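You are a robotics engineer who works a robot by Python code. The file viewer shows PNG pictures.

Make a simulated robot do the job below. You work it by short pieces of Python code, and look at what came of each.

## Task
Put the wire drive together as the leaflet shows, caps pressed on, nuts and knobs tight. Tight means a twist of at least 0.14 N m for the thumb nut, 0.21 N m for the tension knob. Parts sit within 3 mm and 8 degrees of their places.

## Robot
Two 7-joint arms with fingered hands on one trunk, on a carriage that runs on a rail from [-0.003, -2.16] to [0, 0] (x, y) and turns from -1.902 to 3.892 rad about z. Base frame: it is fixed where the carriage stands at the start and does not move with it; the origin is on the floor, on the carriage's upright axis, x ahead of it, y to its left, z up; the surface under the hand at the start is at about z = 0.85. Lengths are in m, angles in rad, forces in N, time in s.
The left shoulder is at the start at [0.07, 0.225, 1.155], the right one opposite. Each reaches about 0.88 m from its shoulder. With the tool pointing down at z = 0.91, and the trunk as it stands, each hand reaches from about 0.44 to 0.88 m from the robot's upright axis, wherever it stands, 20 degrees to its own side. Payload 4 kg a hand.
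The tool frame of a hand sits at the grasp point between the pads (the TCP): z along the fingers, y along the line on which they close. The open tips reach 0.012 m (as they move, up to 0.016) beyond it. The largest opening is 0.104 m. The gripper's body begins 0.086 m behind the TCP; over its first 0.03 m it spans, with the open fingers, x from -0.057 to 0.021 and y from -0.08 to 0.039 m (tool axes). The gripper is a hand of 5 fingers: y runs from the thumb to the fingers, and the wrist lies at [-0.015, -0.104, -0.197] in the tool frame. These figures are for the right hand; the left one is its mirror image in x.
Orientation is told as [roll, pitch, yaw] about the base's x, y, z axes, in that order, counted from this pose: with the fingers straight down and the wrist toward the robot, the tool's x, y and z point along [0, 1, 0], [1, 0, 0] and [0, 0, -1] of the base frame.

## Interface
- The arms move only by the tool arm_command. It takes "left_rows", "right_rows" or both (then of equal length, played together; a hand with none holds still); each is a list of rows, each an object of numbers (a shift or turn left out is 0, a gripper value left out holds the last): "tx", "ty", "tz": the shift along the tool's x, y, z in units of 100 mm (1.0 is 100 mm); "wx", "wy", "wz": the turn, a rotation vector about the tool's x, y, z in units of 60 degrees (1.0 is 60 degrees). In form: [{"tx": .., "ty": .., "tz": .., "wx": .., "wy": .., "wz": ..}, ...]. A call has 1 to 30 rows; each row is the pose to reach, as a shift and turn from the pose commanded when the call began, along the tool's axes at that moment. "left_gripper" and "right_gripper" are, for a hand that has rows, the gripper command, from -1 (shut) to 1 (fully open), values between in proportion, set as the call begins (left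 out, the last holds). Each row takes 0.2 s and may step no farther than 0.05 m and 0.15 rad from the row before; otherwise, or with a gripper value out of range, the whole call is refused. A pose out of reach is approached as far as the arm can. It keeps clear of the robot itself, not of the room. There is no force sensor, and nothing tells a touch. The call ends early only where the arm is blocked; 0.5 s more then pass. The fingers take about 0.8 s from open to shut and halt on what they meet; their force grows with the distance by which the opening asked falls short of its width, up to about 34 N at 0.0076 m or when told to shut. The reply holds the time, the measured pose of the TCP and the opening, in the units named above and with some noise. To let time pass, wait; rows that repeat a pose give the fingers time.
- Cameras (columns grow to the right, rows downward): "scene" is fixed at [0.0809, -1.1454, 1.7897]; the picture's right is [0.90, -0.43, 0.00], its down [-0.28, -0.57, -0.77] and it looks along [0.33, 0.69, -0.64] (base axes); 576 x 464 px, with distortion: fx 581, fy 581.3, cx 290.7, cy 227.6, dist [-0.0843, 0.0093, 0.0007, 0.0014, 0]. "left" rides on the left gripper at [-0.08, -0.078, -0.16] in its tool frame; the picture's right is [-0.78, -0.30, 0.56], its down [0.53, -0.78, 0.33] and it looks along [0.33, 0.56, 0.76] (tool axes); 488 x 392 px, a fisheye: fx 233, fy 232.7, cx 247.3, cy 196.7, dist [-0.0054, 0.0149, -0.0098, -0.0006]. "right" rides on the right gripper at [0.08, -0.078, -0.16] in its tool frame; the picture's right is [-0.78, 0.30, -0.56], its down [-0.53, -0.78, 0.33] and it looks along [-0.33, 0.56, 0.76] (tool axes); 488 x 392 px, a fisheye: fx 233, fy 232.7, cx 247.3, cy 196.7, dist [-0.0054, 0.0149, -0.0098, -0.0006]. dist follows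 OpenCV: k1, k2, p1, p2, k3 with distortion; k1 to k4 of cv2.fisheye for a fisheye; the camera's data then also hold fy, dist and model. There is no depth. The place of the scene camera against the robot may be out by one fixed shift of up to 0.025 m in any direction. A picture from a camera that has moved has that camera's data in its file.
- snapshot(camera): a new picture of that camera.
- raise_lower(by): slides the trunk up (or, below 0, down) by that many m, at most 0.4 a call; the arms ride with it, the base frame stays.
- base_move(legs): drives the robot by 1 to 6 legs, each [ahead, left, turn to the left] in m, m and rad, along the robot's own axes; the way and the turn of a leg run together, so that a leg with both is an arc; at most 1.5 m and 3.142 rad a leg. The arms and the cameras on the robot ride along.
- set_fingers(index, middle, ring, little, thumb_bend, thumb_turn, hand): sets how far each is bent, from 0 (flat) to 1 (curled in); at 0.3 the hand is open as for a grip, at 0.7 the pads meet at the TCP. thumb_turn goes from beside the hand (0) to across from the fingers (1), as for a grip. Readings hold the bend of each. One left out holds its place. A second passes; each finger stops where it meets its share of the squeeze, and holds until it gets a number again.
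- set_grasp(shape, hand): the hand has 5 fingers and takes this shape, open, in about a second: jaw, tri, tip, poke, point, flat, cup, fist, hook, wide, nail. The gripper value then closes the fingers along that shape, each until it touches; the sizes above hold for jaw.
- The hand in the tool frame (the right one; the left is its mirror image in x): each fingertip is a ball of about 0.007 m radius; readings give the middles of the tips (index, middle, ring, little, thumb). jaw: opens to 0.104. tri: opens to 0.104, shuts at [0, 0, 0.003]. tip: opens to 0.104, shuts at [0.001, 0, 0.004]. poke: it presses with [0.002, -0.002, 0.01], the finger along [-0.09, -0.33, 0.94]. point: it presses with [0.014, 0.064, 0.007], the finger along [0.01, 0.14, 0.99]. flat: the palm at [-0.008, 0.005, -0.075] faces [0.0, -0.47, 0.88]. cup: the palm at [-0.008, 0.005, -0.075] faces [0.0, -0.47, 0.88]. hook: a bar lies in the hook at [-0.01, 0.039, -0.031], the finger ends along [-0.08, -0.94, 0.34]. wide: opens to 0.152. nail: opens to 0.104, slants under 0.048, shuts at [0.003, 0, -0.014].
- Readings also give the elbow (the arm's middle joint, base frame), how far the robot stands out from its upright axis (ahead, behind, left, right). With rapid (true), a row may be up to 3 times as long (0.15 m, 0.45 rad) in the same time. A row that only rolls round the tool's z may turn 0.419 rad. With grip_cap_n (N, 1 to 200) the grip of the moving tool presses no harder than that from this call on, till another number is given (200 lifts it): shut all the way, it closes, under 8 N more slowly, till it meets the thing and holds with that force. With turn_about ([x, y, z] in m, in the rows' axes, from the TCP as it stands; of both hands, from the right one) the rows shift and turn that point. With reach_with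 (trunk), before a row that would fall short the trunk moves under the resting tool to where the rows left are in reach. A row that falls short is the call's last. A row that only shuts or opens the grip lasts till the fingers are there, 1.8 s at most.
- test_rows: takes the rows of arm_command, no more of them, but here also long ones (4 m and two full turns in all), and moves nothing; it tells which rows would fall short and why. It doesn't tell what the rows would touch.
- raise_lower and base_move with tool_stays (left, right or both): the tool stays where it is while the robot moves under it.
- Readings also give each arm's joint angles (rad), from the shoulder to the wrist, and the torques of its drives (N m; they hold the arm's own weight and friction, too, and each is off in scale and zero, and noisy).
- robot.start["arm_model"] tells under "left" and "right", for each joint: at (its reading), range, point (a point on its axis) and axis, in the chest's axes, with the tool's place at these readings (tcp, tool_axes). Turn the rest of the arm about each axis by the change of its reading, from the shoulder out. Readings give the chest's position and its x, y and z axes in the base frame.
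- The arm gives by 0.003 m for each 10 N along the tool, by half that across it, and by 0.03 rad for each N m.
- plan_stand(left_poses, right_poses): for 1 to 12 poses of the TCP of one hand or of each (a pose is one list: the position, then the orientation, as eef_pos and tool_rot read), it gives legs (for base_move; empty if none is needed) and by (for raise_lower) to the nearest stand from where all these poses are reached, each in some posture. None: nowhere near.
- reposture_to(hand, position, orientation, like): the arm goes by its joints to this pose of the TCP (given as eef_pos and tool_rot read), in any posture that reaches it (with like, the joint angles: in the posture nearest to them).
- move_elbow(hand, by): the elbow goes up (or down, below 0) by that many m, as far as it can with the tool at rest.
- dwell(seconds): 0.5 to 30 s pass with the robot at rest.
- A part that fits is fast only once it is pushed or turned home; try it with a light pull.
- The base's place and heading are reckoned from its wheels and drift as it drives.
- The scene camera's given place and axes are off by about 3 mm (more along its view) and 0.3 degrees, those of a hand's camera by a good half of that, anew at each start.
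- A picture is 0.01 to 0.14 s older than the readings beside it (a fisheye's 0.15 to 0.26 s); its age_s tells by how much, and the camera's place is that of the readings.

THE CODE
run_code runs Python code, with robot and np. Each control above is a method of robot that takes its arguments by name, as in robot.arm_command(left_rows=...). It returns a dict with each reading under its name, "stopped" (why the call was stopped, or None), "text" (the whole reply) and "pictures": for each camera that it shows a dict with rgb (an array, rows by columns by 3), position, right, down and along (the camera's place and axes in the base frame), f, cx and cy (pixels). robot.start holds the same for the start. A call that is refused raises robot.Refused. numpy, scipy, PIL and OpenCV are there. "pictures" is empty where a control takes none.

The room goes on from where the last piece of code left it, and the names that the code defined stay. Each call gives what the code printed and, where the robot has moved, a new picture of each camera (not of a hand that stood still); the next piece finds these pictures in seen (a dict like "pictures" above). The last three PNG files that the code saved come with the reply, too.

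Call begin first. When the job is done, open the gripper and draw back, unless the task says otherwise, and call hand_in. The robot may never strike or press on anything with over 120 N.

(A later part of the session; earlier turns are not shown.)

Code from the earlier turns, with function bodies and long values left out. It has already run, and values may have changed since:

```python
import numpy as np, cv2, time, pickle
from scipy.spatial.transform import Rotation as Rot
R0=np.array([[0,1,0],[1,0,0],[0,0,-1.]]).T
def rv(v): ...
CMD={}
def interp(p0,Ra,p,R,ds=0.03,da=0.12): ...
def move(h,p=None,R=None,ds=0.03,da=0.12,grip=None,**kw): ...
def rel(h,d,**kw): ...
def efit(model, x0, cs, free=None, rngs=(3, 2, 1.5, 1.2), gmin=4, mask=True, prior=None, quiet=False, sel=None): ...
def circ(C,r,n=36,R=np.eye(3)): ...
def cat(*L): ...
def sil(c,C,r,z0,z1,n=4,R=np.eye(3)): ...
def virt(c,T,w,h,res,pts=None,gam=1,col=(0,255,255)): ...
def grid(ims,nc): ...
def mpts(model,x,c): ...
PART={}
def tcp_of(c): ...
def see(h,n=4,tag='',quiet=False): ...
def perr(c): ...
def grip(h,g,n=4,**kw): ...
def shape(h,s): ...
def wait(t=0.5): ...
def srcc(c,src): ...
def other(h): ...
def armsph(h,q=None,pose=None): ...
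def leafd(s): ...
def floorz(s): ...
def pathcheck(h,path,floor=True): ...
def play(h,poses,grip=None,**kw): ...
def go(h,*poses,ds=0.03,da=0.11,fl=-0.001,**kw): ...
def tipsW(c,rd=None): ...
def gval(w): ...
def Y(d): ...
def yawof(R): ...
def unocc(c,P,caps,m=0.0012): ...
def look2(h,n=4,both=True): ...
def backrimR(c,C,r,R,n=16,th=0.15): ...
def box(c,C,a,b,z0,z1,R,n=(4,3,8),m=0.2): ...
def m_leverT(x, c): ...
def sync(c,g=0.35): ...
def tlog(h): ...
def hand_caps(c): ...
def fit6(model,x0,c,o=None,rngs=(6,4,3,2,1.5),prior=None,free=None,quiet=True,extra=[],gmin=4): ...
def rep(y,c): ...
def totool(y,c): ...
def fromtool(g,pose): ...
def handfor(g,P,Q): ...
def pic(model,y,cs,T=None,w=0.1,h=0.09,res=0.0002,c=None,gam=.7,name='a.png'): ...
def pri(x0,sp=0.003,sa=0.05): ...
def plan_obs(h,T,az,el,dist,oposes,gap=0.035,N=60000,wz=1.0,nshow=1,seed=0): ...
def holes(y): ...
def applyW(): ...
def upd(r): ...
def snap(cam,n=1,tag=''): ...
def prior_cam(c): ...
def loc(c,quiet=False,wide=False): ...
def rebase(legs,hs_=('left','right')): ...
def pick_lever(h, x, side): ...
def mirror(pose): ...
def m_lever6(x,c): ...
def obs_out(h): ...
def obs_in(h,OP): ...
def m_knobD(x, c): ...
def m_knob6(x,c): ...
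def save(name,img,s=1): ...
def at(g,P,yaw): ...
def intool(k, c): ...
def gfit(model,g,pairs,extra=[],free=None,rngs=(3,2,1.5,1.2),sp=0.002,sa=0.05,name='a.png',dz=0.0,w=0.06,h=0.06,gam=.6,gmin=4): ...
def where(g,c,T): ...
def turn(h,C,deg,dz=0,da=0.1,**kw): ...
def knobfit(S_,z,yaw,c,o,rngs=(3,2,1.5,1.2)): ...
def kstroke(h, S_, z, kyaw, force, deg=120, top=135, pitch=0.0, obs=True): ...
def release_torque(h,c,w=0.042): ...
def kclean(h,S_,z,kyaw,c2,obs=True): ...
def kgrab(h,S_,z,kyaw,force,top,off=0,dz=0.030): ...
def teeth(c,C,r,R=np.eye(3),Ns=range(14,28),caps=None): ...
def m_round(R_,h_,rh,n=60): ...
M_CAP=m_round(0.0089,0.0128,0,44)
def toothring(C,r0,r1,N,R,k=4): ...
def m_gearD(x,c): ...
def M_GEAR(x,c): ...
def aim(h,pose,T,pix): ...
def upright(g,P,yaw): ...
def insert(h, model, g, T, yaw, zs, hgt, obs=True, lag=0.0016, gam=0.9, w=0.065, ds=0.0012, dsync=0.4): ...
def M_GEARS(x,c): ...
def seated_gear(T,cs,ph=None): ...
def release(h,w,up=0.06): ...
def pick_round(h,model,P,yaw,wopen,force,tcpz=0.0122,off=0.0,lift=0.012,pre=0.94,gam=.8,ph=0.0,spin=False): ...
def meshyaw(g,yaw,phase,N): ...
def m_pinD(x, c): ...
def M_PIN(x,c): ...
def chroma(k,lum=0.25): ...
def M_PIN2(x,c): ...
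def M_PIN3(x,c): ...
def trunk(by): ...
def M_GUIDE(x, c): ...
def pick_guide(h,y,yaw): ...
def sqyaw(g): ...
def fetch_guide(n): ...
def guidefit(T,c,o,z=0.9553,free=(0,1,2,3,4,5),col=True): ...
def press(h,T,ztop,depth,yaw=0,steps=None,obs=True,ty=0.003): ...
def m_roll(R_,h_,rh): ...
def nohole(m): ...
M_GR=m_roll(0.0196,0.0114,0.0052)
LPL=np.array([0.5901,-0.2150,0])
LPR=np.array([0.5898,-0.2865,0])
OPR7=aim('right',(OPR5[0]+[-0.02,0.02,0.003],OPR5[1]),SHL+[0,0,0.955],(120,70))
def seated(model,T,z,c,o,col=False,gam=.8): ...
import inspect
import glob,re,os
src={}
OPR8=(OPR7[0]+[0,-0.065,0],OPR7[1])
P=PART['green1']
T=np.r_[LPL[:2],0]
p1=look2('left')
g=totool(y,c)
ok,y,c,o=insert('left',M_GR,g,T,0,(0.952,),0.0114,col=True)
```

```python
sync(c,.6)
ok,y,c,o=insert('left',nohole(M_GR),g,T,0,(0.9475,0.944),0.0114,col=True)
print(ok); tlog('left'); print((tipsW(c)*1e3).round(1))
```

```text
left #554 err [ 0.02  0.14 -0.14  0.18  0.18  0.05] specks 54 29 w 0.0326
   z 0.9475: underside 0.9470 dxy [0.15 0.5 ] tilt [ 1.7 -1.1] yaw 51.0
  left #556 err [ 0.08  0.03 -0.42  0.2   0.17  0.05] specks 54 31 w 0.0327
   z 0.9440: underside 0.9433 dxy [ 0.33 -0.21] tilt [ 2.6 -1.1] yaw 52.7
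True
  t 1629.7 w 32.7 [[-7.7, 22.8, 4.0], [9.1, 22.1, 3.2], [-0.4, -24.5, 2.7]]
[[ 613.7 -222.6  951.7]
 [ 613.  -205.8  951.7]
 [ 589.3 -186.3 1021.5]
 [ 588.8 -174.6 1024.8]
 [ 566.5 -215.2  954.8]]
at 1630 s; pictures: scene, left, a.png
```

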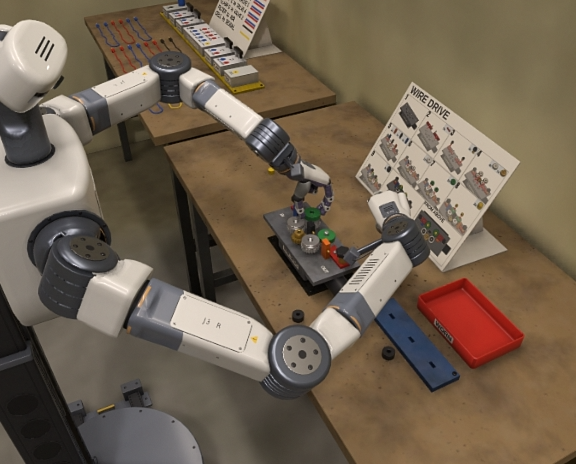

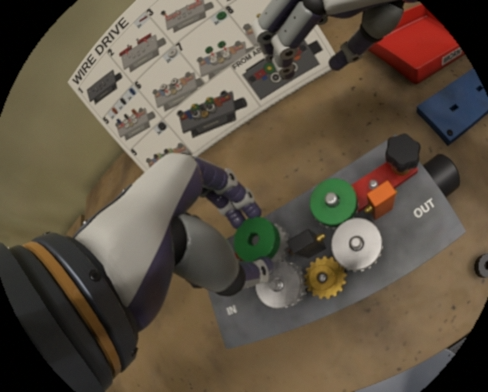

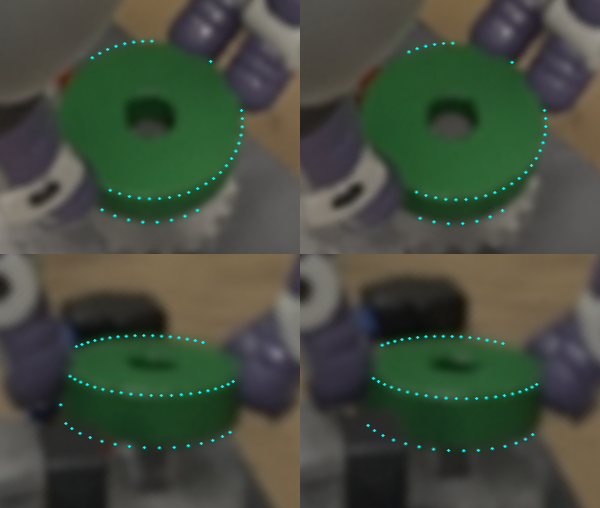

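```python
rel('left',[0.0001,0,-0.002],ds=0.001); wait(0.5); c=see('left',3,quiet=True); print(perr(c).round(2)); tlog('left')
release('left',0.039)
go('left',([0.60,-0.13,1.02],R0))
c,o=look2('left'); y=seated(M_GR,LPL,0.9415,c,o,col=True)
```

```text
[-0.03  0.    0.24  0.19  0.15  0.06]
  t 1631.0 w 32.9 [[-7.7, 22.8, 4.0], [9.1, 22.1, 3.2], [-0.4, -24.5, 2.7]]
  left #559 err [-0.19  0.23  0.44 -0.26  0.14 -0.19] specks 54 30 w 0.0386
  seated dxy [0.69 0.31] top 0.9412
at 1637 s; pictures: scene, left, a.png
```

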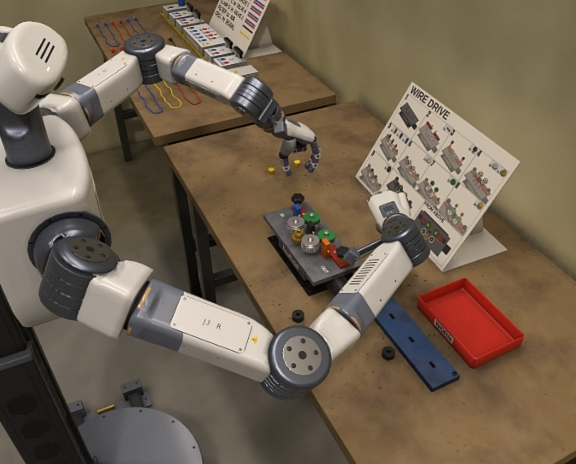

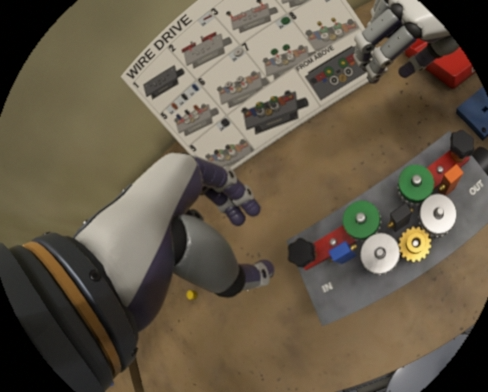

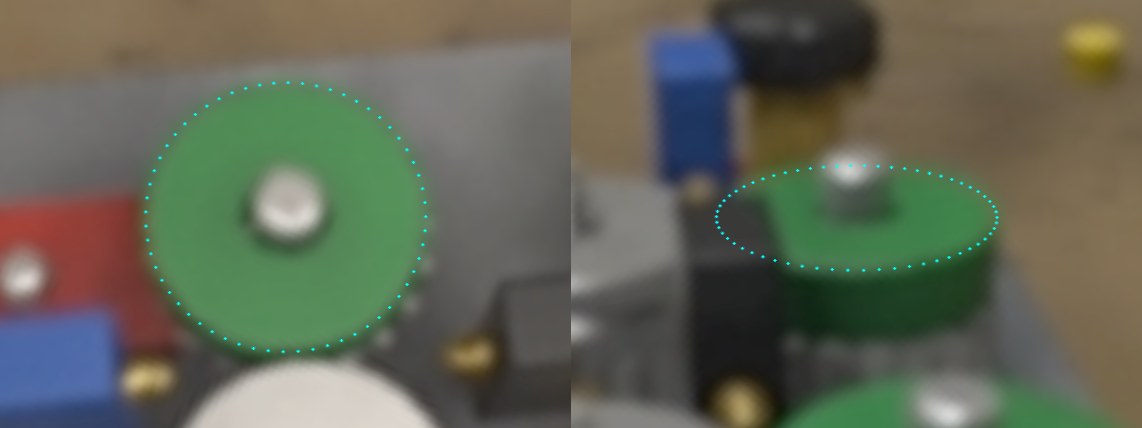

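```python
g,c=pick_round('left',M_CAP,PART['cap1'],0,0.032,8,tcpz=0.0130,off=-0.0013)
rel('left',[0,0,0.13],ds=0.015); print((g[0]*1e3).round(1))
```

```text
OFF left [ 2.8 -0.7 -2.7] deg 0.3
  left #561 err [ 1.18 -0.8  -0.19 -0.25  0.15 -0.23] specks 46  w 0.0301
  found [0.1326 0.0041]
  t 1647.7 w 8.5 [[-9.1, 10.0, 4.7], [8.2, 10.8, 3.5], [-0.1, -14.3, 2.6]]
  left #562 err [ 0.03  0.01  0.36 -0.1   0.04 -0.08] specks 40  w 0.0085
  part [0.6362 0.116  0.8631] up deg [0. 0.] yaw 0.0 in tool [0.55 0.58 0.38]
  left #563 err [ 1.09 -0.09  0.48 -0.09  0.06 -0.07] specks 46  w 0.0085
  t 1650.0 w 8.5 [[-9.1, 10.0, 4.7], [8.2, 10.8, 3.5], [-0.1, -14.3, 2.6]]
  part [0.6373 0.1158 0.8752] up deg [ 0. -0.] yaw 0.0 in tool [0.5  0.67 0.38]
[0.5 0.7 0.4]
at 1652 s; pictures: scene, left, b.png
```

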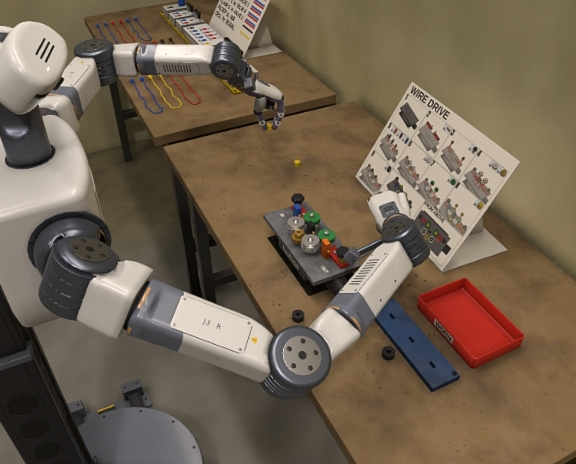

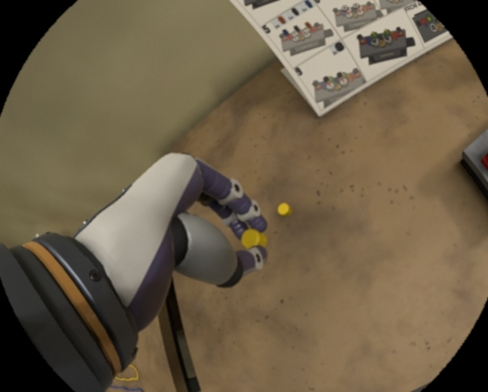

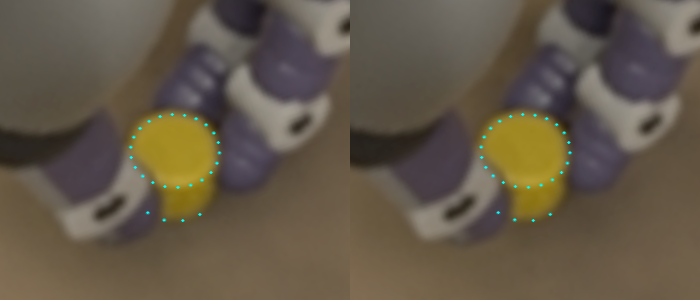

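```python
T=np.r_[LPL[:2],0]
go('left',(T+[0.0,0.06,1.02],Y(0)),(T+[0,0,1.005],Y(0)))
move('left',T+[0,0,0.978],ds=0.008)
p1=look2('left',6); sync(p1[0],.6)
c,o=p1; P=tcp_of(c)[0]
save('b.png',grid([virt(k,P+[0,0,-0.01],0.06,0.06,0.00011,gam=.8) for k in (c,o)],2))
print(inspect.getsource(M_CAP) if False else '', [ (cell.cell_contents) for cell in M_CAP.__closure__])
```

```text
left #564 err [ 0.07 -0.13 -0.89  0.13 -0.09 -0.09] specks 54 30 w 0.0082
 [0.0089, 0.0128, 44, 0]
at 1657 s; pictures: scene, left, b.png
```

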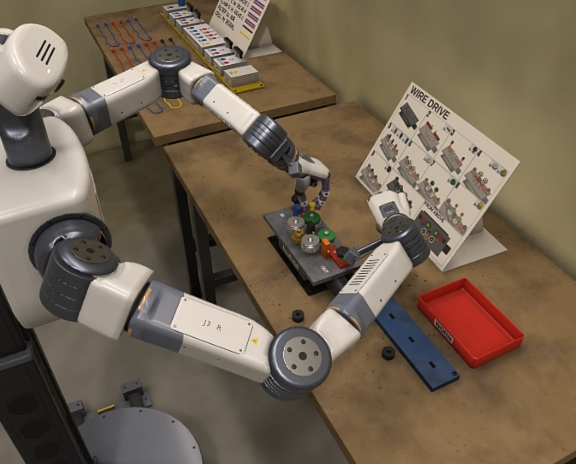

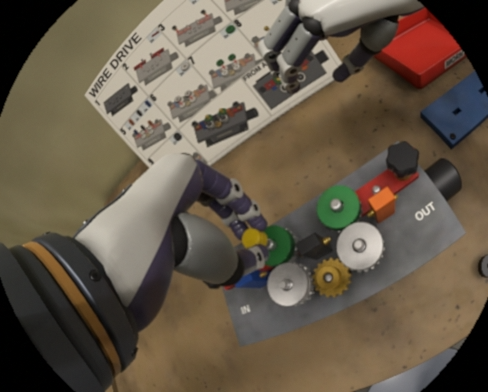

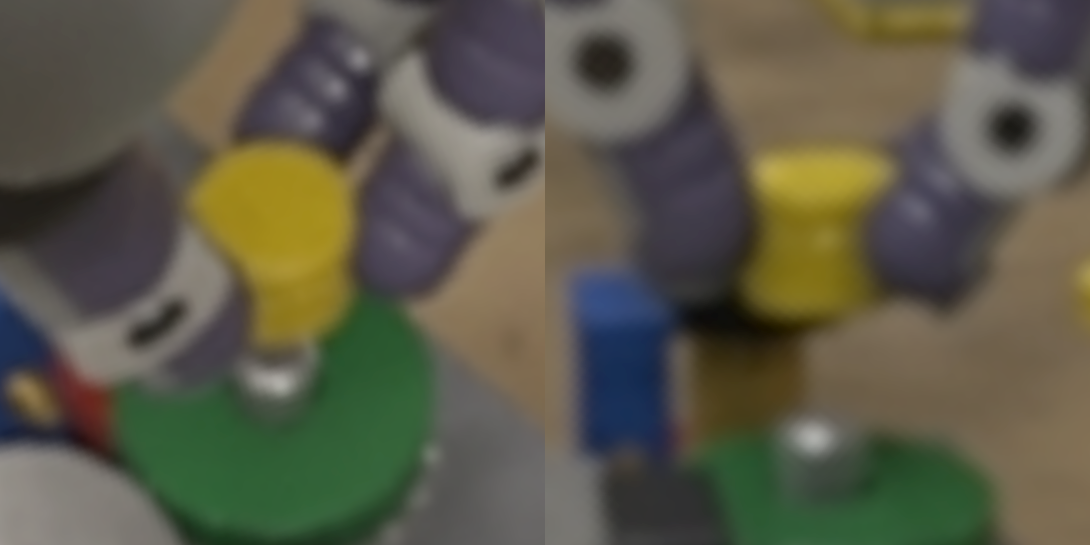

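```python
g,_=gfit(M_CAP,g,[(chroma(p1[0],.5),chroma(p1[1],.5))],name='b.png',w=0.04,h=0.04,dz=-0.005)
# pin top
def m_pin(x,k):
    C=np.array(x[:3]); return cat(circ(C,x[3],30,np.eye(3))[:2],sil(k,C-[0,0,0.008],C-[0,0,0.001],x[3]) if False else circ(C,x[3],2,np.eye(3))[:2])
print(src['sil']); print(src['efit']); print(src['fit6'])
ok,y,c,o=insert('left',M_CAP,g,T,0,(0.955,),0.0128,ds=.003,col=True,w=0.045)
```

```text
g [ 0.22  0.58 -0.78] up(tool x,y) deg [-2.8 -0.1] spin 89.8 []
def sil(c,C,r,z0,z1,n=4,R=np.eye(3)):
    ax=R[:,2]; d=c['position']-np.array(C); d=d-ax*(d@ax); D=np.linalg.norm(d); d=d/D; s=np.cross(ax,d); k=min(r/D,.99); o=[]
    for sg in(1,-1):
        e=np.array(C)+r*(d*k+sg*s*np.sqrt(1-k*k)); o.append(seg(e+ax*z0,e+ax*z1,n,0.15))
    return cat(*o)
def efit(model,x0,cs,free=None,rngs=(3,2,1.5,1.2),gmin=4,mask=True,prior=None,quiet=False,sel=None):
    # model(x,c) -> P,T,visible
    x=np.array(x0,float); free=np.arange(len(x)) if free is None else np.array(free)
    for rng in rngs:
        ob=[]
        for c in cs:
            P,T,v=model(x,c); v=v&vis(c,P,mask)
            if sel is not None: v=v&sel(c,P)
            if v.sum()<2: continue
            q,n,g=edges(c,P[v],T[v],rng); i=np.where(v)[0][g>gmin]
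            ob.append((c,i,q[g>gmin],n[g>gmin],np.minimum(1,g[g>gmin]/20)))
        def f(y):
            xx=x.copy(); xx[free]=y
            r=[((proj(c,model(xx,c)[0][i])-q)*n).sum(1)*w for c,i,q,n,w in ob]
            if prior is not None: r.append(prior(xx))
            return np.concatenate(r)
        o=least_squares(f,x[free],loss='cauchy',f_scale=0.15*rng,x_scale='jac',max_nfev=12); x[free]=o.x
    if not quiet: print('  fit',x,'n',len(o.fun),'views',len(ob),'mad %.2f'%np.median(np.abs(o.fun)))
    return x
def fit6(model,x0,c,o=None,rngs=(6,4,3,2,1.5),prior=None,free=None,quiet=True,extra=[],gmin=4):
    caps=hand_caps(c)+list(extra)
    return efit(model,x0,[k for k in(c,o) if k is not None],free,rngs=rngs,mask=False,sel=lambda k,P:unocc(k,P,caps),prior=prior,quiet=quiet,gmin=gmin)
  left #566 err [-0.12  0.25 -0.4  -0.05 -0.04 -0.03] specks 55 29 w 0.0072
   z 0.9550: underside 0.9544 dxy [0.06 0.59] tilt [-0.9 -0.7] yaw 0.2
at 1659 s; pictures: scene, left, b.png, a.png
```

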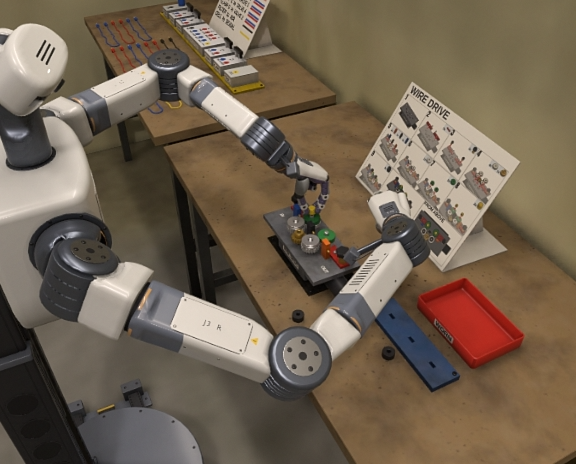

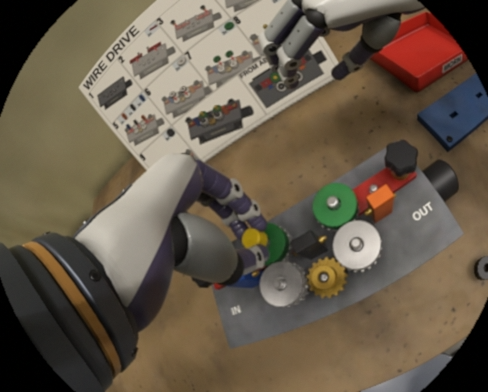

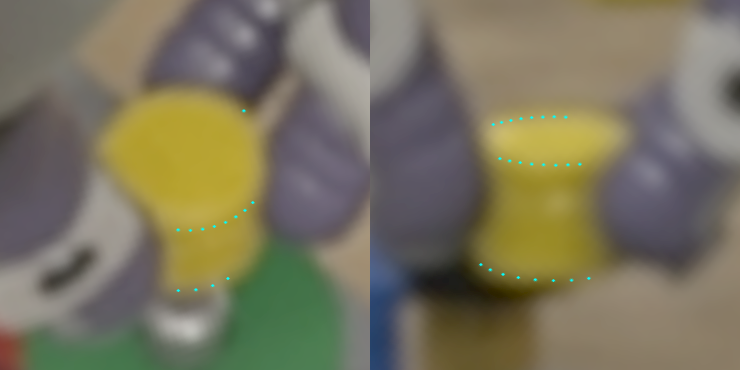

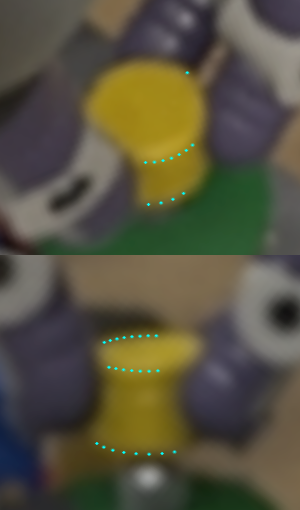

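```python
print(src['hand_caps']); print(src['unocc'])
def yel(k):
    k=dict(k); a=k['rgb'].astype(np.float32); v=np.clip((np.minimum(a[...,0],a[...,1]*1.15)-a[...,2])*1.6,0,255)
    k['rgb']=np.dstack([v,v,v]).astype(np.uint8); 
    for n in [n for n in k if n.startswith('f') and n not in('f','fy','fx')]: k.pop(n)
    return k
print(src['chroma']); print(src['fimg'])
```

```text
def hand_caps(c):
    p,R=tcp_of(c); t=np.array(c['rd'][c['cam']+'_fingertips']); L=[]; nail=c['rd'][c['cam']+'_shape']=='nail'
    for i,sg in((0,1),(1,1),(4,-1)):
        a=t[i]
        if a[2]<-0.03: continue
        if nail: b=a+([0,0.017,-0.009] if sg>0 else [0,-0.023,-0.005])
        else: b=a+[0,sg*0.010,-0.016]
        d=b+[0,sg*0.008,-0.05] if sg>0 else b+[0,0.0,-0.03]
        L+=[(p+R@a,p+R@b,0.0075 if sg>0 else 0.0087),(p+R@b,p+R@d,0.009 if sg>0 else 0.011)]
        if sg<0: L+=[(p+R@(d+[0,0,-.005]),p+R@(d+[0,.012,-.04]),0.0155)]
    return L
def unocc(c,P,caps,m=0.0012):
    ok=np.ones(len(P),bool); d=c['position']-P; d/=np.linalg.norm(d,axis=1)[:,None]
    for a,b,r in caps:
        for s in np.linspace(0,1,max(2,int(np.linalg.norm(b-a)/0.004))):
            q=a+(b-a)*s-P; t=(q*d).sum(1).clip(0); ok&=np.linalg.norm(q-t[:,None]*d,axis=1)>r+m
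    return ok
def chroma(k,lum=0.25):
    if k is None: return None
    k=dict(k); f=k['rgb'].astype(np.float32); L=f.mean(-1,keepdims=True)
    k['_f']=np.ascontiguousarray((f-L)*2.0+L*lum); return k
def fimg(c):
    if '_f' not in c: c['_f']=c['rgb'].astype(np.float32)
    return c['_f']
at 1659 s; pictures: none, as the robot has not moved
```

```python
def yel(k):
    if k is None: return None
    k=dict(k); a=k['rgb'].astype(np.float32); v=((a[...,0]+a[...,1])/2-a[...,2])*1.3+a.mean(-1)*.2
    k['_f']=np.ascontiguousarray(np.dstack([v,v,v])); return k
def capfit(x0,c,o,T=None,sp=.0015,sa=.05,free=None,shrink=0.0035,ret=False):
    caps=[(a,b,r-shrink) for a,b,r in hand_caps(c)]
    y=efit(M_CAP,x0,[yel(k) for k in(c,o) if k is not None],free,rngs=(3,2,1.5,1.2),mask=False,sel=lambda k,P:unocc(k,P,caps),prior=pri(x0,sp,sa),quiet=True,gmin=5)
    Q=rv(y[3:6]); b=y[:3]-Q[:,2]*0.0128
    if T is not None: print('   cap top %.4f under %.4f dxy'%(y[2],b[2]),((b-T)[:2]*1e3).round(2),'tilt',np.degrees(Q[:2,2]).round(1))
    ims=[]
    for k in(c,o):
        if k is None: continue
        P=mpts(M_CAP,y,k); P=P[unocc(k,P,caps)]
        if T is not None: P=np.r_[P,circ(np.r_[T[:2],0.9495],0.0045,10,np.eye(3))[0]]
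        ims.append(virt(k,y[:3]-[0,0,0.009],0.042,0.042,0.00011,P,gam=.8))
    if ret: return y,ims
    save('a.png',grid(ims,2)); return y
c,o=look2('left',6)
y=capfit(fromtool(g,tcp_of(c)),c,o,T); print(totool(y,c)[0]*1e3, np.degrees(totool(y,c)[1][:2,2]))
```

```text
left #568 err [-0.18  0.2  -0.34 -0.05 -0.09 -0.03] specks 56 28 w 0.0072
   cap top 0.9674 under 0.9546 dxy [0.42 0.67] tilt [-4.2 -1.9]
[ 0.2655  0.2453 -0.6983] [-4.7397 -4.185 ]
at 1660 s; pictures: scene, a.png
```

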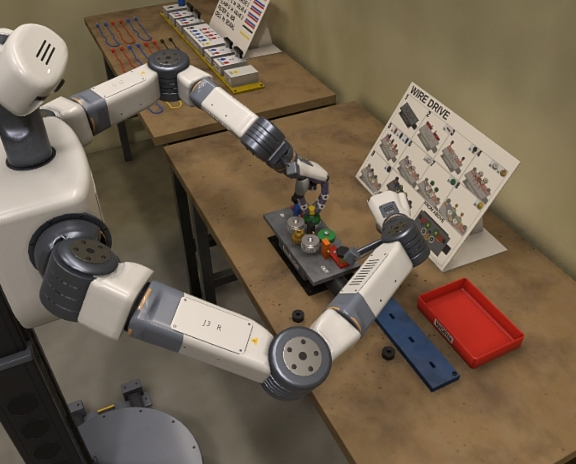

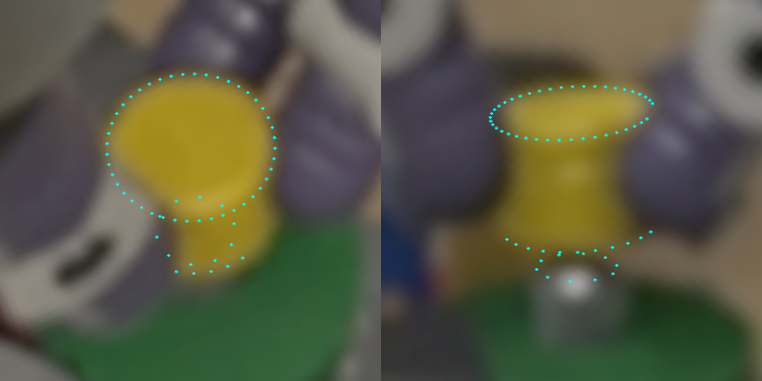

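```python
def gmix(g1,g2,w): return (g1[0]*(1-w)+g2[0]*w, rv(w*Rot.from_matrix(g2[1]@g1[1].T).as_rotvec())@g1[1])
g=gmix(g,totool(y,c),.7); sync(c,.6)
def capins(h,g,T,zs,yaw=0,lag=0.0016,ds=0.001):
    ims=[]; gg=g
    for z in zs:
        move(h,*upright(g,T+[0,0,z+0.0128],yaw),ds=ds,da=0.02)
        c,o=look2(h,5); y,im=capfit(fromtool(gg,tcp_of(c)),c,o,T,ret=True); gg=totool(y,c); ims.append(np.vstack(im))
        print('     cmd under %.4f'%z,'in tool',(gg[0]*1e3).round(2))
        if y[2]-0.0128>z+lag: print('   BLOCKED'); break
    im=np.hstack(ims[-4:]); save('a.png',im); return y,c,o
T=np.r_[LPL[:2]+[0.0002,0],0]
y,c,o=capins('left',g,T,(0.951,))
```

```text
left #570 err [ 0.    0.22  0.05 -0.03 -0.02  0.05] specks 58 33 w 0.0072
   cap top 0.9639 under 0.9511 dxy [-0.25  0.48] tilt [-0.4 -1.8]
     cmd under 0.9510 in tool [ 0.11  0.01 -0.71]
at 1661 s; pictures: scene, left, a.png
```

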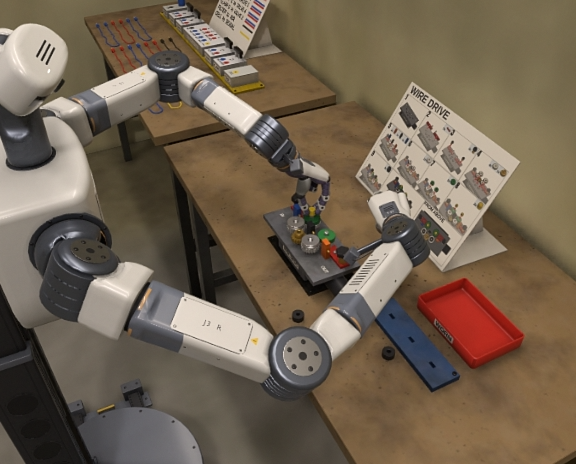

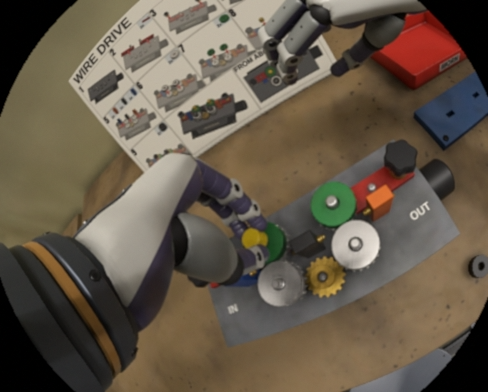

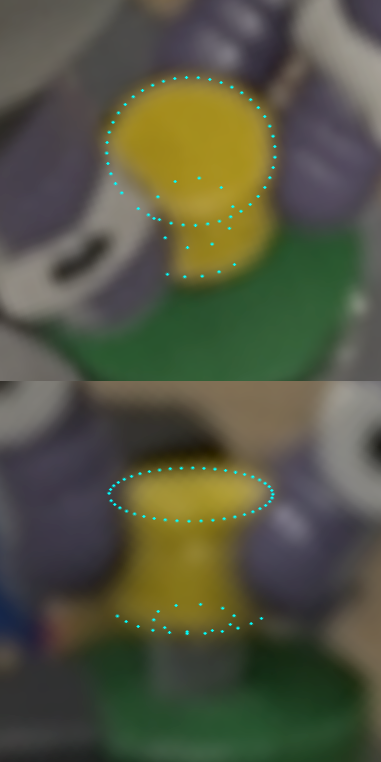

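```python
g=gmix(g,totool(y,c),.5); sync(c,.6)
T=np.r_[LPL[:2]+[0.0004,0],0]
y,c,o=capins('left',g,T,(0.9485,0.9465,0.9445)); tlog('left')
```

```text
left #572 err [-0.38 -0.31  0.5   0.    0.1  -0.01] specks 57 31 w 0.0084
   cap top 0.9621 under 0.9493 dxy [-0.23  0.21] tilt [ 0.6 -1.7]
     cmd under 0.9485 in tool [ 0.29  0.45 -1.09]
  left #574 err [-0.39 -0.05  0.11  0.01  0.08  0.  ] specks 57 28 w 0.0095
   cap top 0.9602 under 0.9474 dxy [-0.91  0.26] tilt [ 3.3 -0.7]
     cmd under 0.9465 in tool [ 0.26  0.35 -1.5 ]
  left #576 err [-0.31 -0.02 -0.05  0.    0.09  0.01] specks 56 28 w 0.0095
   cap top 0.9583 under 0.9456 dxy [-1.18  0.52] tilt [ 5.8 -0.5]
     cmd under 0.9445 in tool [ 0.51  0.53 -1.84]
  t 1665.8 w 9.5 [[-9.0, 9.8, 4.1], [8.2, 10.8, 3.5], [-0.4, -13.1, 1.8]]
at 1666 s; pictures: scene, left, a.png
```

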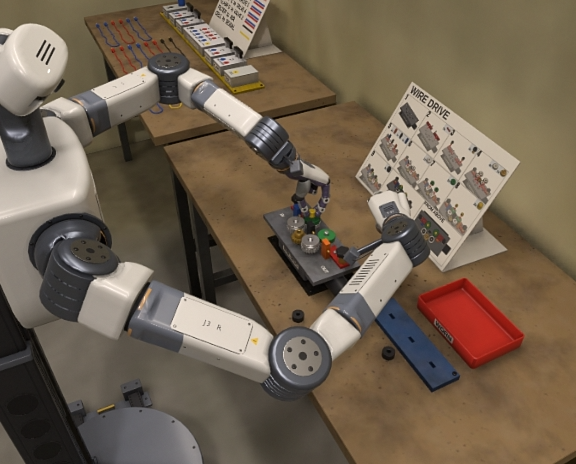

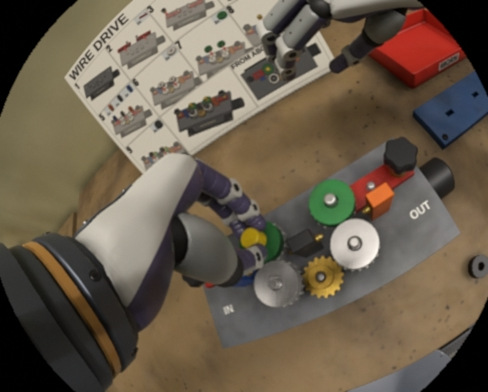

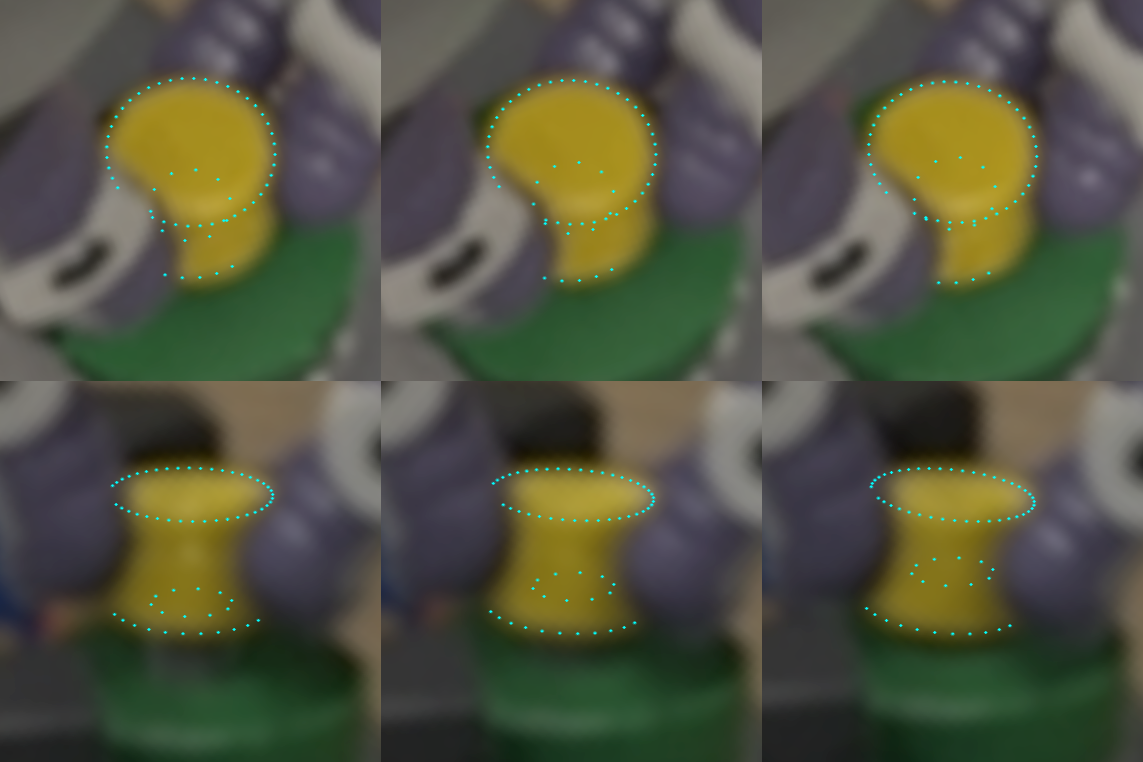

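```python
y,c,o=capins('left',g,T+[0.0003,0,0],(0.9428,0.9415),lag=0.003); tlog('left'); print((tipsW(c)*1e3).round(1))
```

```text
left #578 err [ 0.02 -0.32  0.25  0.03  0.04  0.03] specks 58 31 w 0.01
   cap top 0.9574 under 0.9446 dxy [-1.07  0.35] tilt [ 4.5 -2.3]
     cmd under 0.9428 in tool [ 0.2   0.   -2.23]
  left #580 err [ 0.04 -0.28  1.43  0.03  0.03  0.01] specks 57 31 w 0.01
   cap top 0.9572 under 0.9445 dxy [-1.21  0.39] tilt [ 4.8 -2.3]
     cmd under 0.9415 in tool [ 0.21 -0.08 -2.21]
  t 1668.2 w 10.0 [[-8.1, 10.6, 4.1], [8.2, 10.8, 3.5], [-0.4, -13.1, 1.8]]
[[ 601.  -224.   951.1]
 [ 601.2 -207.7  950.2]
 [ 589.2 -185.2 1018.8]
 [ 588.3 -172.4 1022.6]
 [ 577.4 -216.1  954. ]]
at 1668 s; pictures: scene, a.png
```

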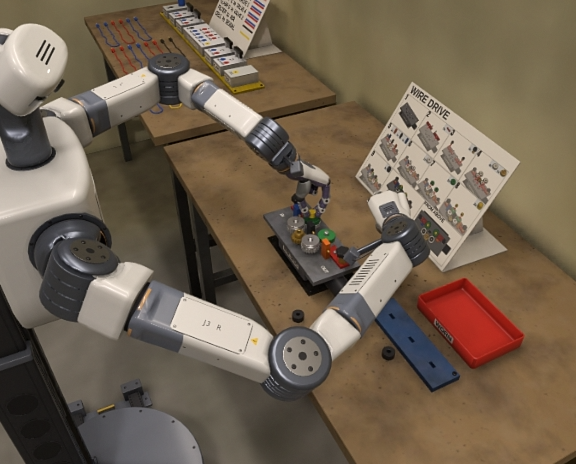

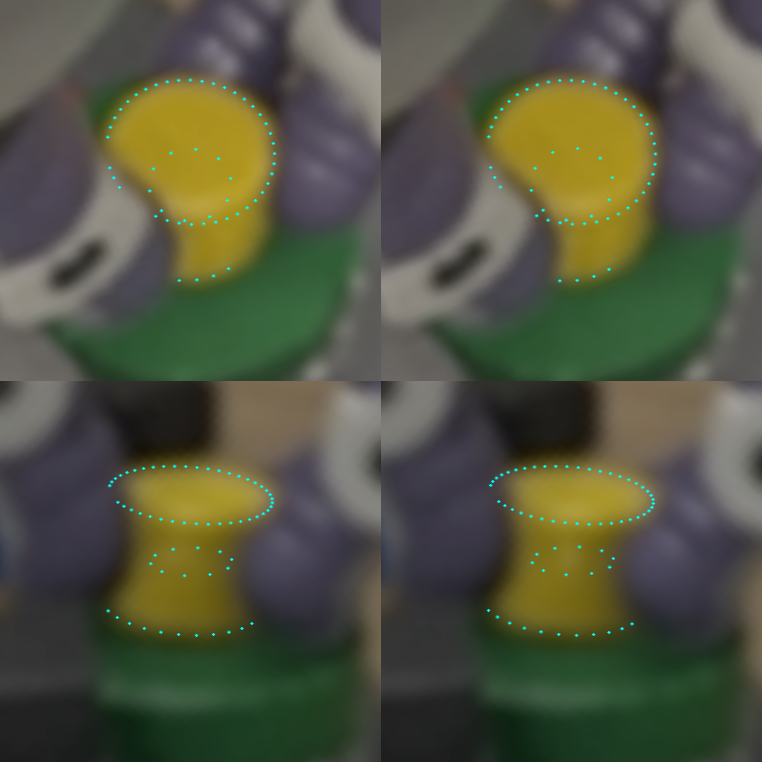

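```python
rel('left',[0,0,0.001],ds=0.001)
release('left',0.022)
go('left',([0.60,-0.15,1.02],R0))
c,o=look2('left',6); y=capfit(np.r_[T[:2],0.957,0,0,0],c,o,T,sa=.1)
```

```text
left #582 err [ 0.04  0.06 -0.45  0.2  -0.05  0.08] specks 49 30 w 0.0233
   cap top 0.9551 under 0.9423 dxy [-0.62  0.87] tilt [-0.8 -4.1]
at 1674 s; pictures: scene, left, a.png
```

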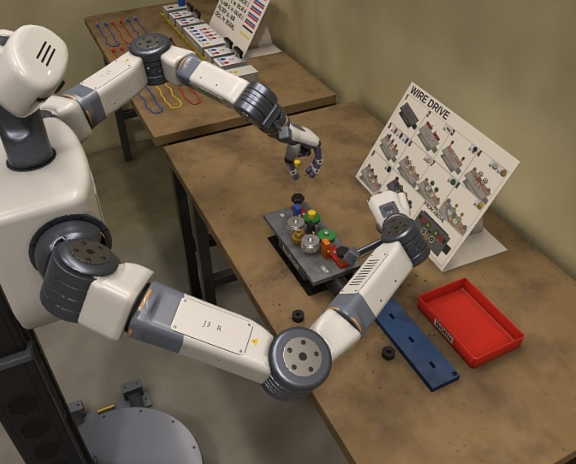

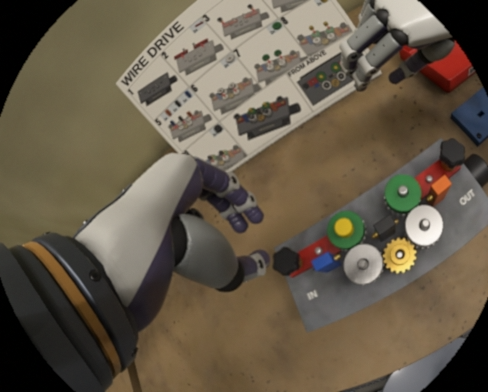

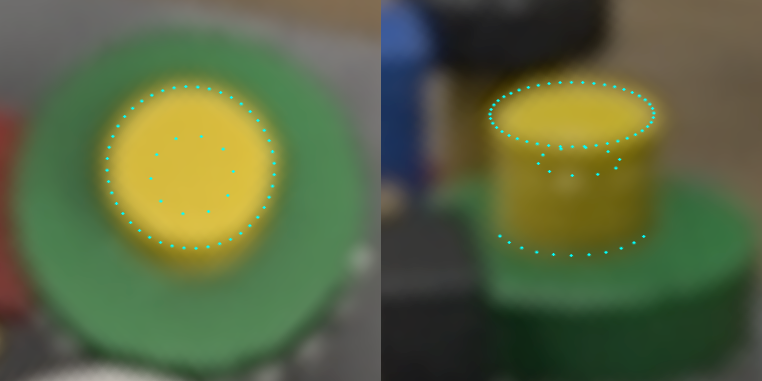

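```python
shape('left','poke'); tlog('left')
T=np.r_[LPL[:2],0]
go('left',(T+[0,0,1.0],Y(0)))
press('left',T,0.9548,0.006,steps=[0,0.002,0.004,0.006])
```

```text
t 1675.6 w 0.0 [[-2.1, 3.6, 4.0], [8.8, -3.9, -44.2], [-10.7, 0.4, -37.0]]
  left #584 err [-0.19 -0.05  0.21  0.22 -0.05  0.09] specks 55 30 w 0.0
   cmd depth 0.0: hand err [0.66 0.02 1.86] force~6 N tip [-3.1 -1.   9.6] [-3.  -0.8  2.8]
  OFF left [ 1.  -1.2  4.6] deg 0.3
   cmd depth 2.0: hand err [ 0.29 -0.31  4.23] force~14 N tip [-1.7  0.1  9.4] [-1.6  1.   3.3]
  OFF left [ 1.2 -1.1  6.4] deg 0.5
   cmd depth 4.0: hand err [ 0.87 -0.2   6.2 ] force~20 N tip [-1.1  0.2  9.4] [-1.6  1.   3.3]
  OFF left [ 1.  -0.9  8.9] deg 0.7
   cmd depth 6.0: hand err [ 0.64 -0.31  8.05] force~27 N tip [-1.3  0.1  9.3] [-1.6  1.   3.3]
at 1688 s; pictures: scene, left, b.png
```

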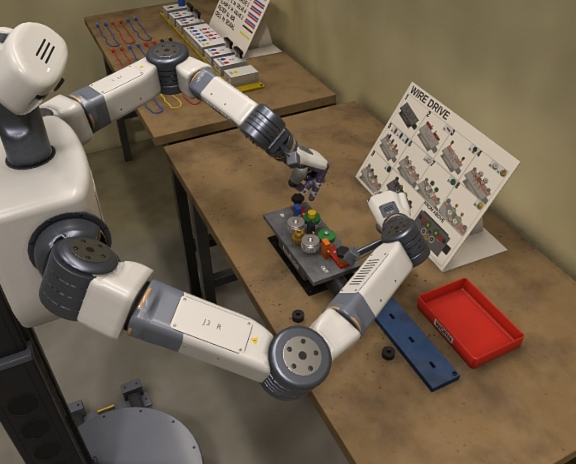

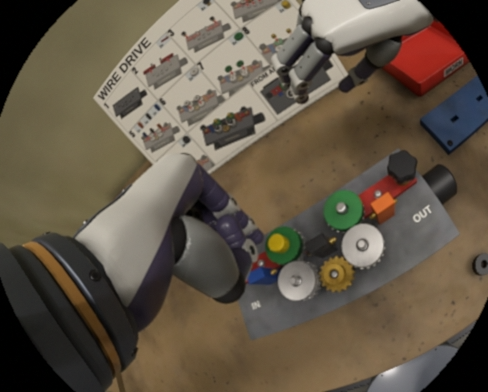

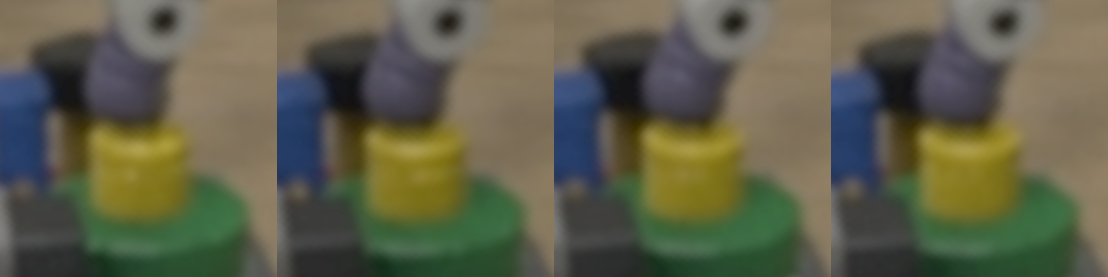

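```python
shape('left','tri'); grip('left',gval(0.026),n=2)
go('left',([0.60,-0.15,1.02],R0))
c,o=look2('left',6); y=capfit(np.r_[T[:2],0.955,0,0,0],c,o,T,free=[0,1,2])
def pulltest(h,T,ztop,force=4,up=(0.002,0.004),yaw=0):
    R=Y(yaw); go(h,(T+[0,0,1.0],R)); p=T+[0,0,ztop+0.0015]-R[:,1]*0.0006
    move(h,p+[0,0,0.02],R,ds=0.01); c,o=look2(h,3); sync(c,.6); move(h,p,ds=0.003)
    grip(h,-1,n=1,grip_cap_n=force); wait(1.5); tlog(h); ims=[]
    for u in (0,)+tuple(up):
        move(h,p+[0,0,u],ds=0.001); c,o=look2(h,4); yy,im=capfit(np.r_[T[:2],ztop+0.0,0,0,0],c,o,T,free=[0,1,2],sp=.003,ret=True); ims.append(virt(o,T+[0,0,ztop-0.005],0.042,0.042,0.00014,gam=.8))
    save('b.png',grid(ims,len(ims)))
    return c,o
c,o=pulltest('left',T,0.9552,force=5,up=(0.0015,0.003))
```

```text
left #594 err [ 0.04 -0.06 -0.15  0.2  -0.04  0.08] specks 50 32 w 0.0236
   cap top 0.9559 under 0.9431 dxy [-0.07 -0.13] tilt [0. 0.]
  left #596 err [-0.63 -0.3   0.1   0.22 -0.04  0.08] specks 56 31 w 0.0236
  t 1700.0 w 8.2 [[-9.5, 10.7, 5.2], [8.8, 10.8, 3.7], [0.4, -15.4, 2.5]]
  left #598 err [ 0.41  0.09 -0.31  0.06 -0.03  0.04] specks 49 29 w 0.0082
   cap top 0.9558 under 0.9430 dxy [-0.2  -0.12] tilt [0. 0.]
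  left #600 err [ 0.31  0.04 -1.16  0.1   0.03  0.03] specks 50 30 w 0.0068
   cap top 0.9558 under 0.9430 dxy [-0.1  -0.24] tilt [0. 0.]
  left #602 err [ 0.45  0.15 -2.04  0.08  0.05  0.03] specks 47 29 w 0.0065
   cap top 0.9560 under 0.9432 dxy [-0.09 -0.51] tilt [0. 0.]
at 1703 s; pictures: scene, left, a.png, b.png
```

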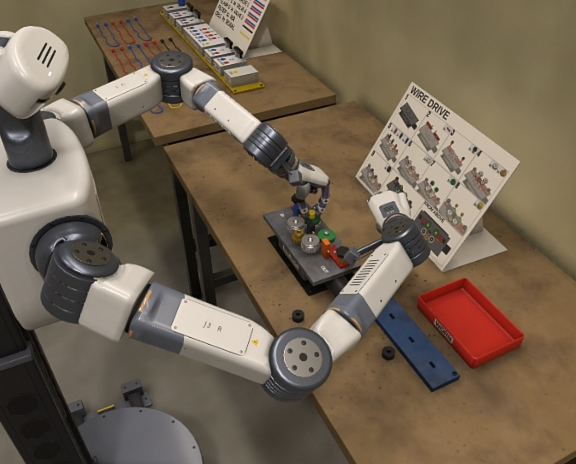

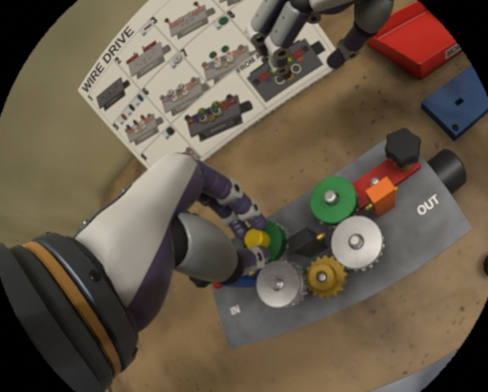

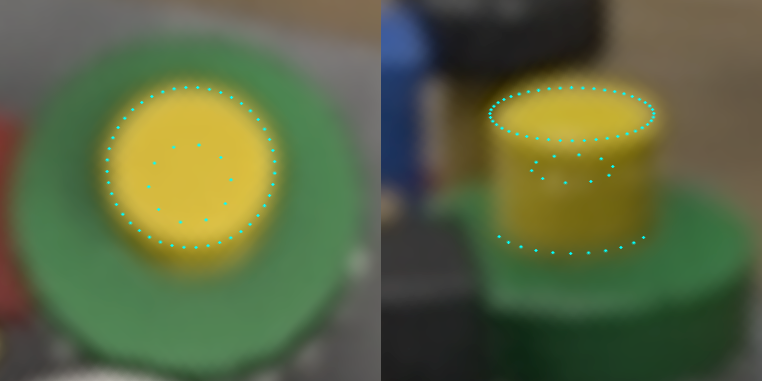

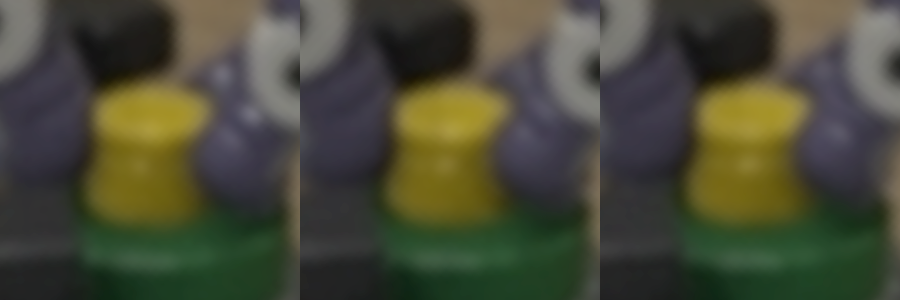

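```python
rel('left',[0,0,-0.002],ds=0.001)
release('left',0.026)
go('left',([0.62,-0.10,1.02],R0))
go('right',OPR8)
g,c=pick_round('left',M_CAP,PART['cap2'],0,0.032,8,tcpz=0.0132,off=-0.0008)
rel('left',[0,0,0.13],ds=0.015); print((g[0]*1e3).round(1))
```

```text
left #604 err [ 0.21 -1.39 -0.98 -0.2   0.15  0.02] specks 49  w 0.0318
  found [0.3141 0.0207]
  t 1720.9 w 11.1 [[-8.7, 12.9, 3.5], [7.9, 11.1, 3.6], [0.8, -12.4, 3.3]]
  left #605 err [ 0.82  0.24 -0.33 -0.11  0.08  0.  ] specks 40  w 0.0111
  part [0.7225 0.1175 0.8627] up deg [0. 0.] yaw 0.0 in tool [-1.04  2.    0.27]
  left #606 err [ 1.29 -0.05 -1.01 -0.13  0.09  0.01] specks 40  w 0.0111
  t 1723.1 w 11.1 [[-8.7, 12.9, 3.5], [7.9, 11.1, 3.6], [0.8, -12.4, 3.3]]
  part [0.723  0.1172 0.8741] up deg [0. 0.] yaw 0.0 in tool [-1.03  1.95  0.27]
[-1.   2.   0.3]
at 1726 s; pictures: scene, right, left, b.png
```

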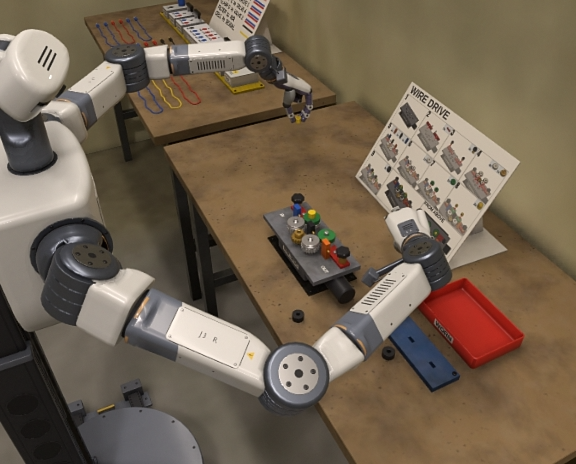

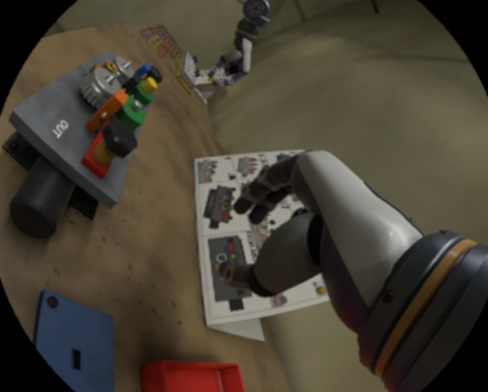

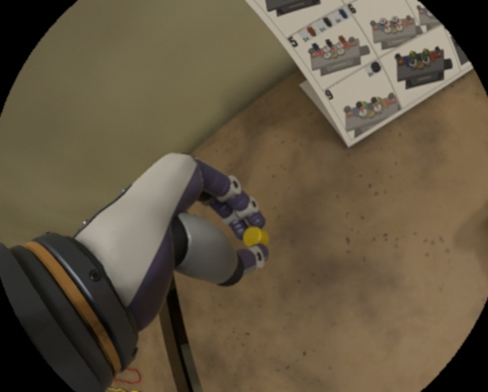

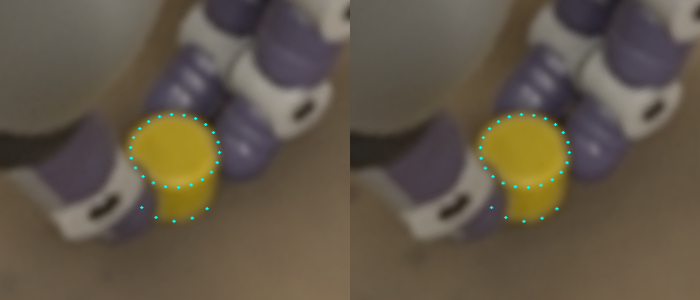

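```python
T=np.r_[LPR[:2]+[0.0002,0],0]
go('left',(T+[0.0,0.08,1.03],Y(0)),(T+[0,0,1.005],Y(0)))
move('left',T+[0,0,0.978],ds=0.008)
c,o=look2('left',6); sync(c,.6)
y=capfit(fromtool(g,tcp_of(c)),c,o,T); g=totool(y,c); print(g[0]*1e3,np.degrees(g[1][:2,2]))
os.replace('a.png','b.png')
y,c,o=capins('left',g,T,(0.954,),ds=0.003)
```

```text
left #607 err [-0.72  0.7  -0.19 -0.18  0.1   0.08] specks 59 30 w 0.0117
   cap top 0.9788 under 0.9660 dxy [ 0.22 -0.32] tilt [-0.1 -1.8]
[-1.4219  0.9254 -0.9465] [-1.9774 -0.1841]
  left #609 err [-0.06  0.5  -0.62  0.07 -0.28  0.05] specks 59 30 w 0.0116
   cap top 0.9661 under 0.9533 dxy [0.09 0.81] tilt [-0.4 -1.2]
     cmd under 0.9540 in tool [-1.38  0.99 -0.84]
at 1733 s; pictures: scene, left, b.png, a.png
```

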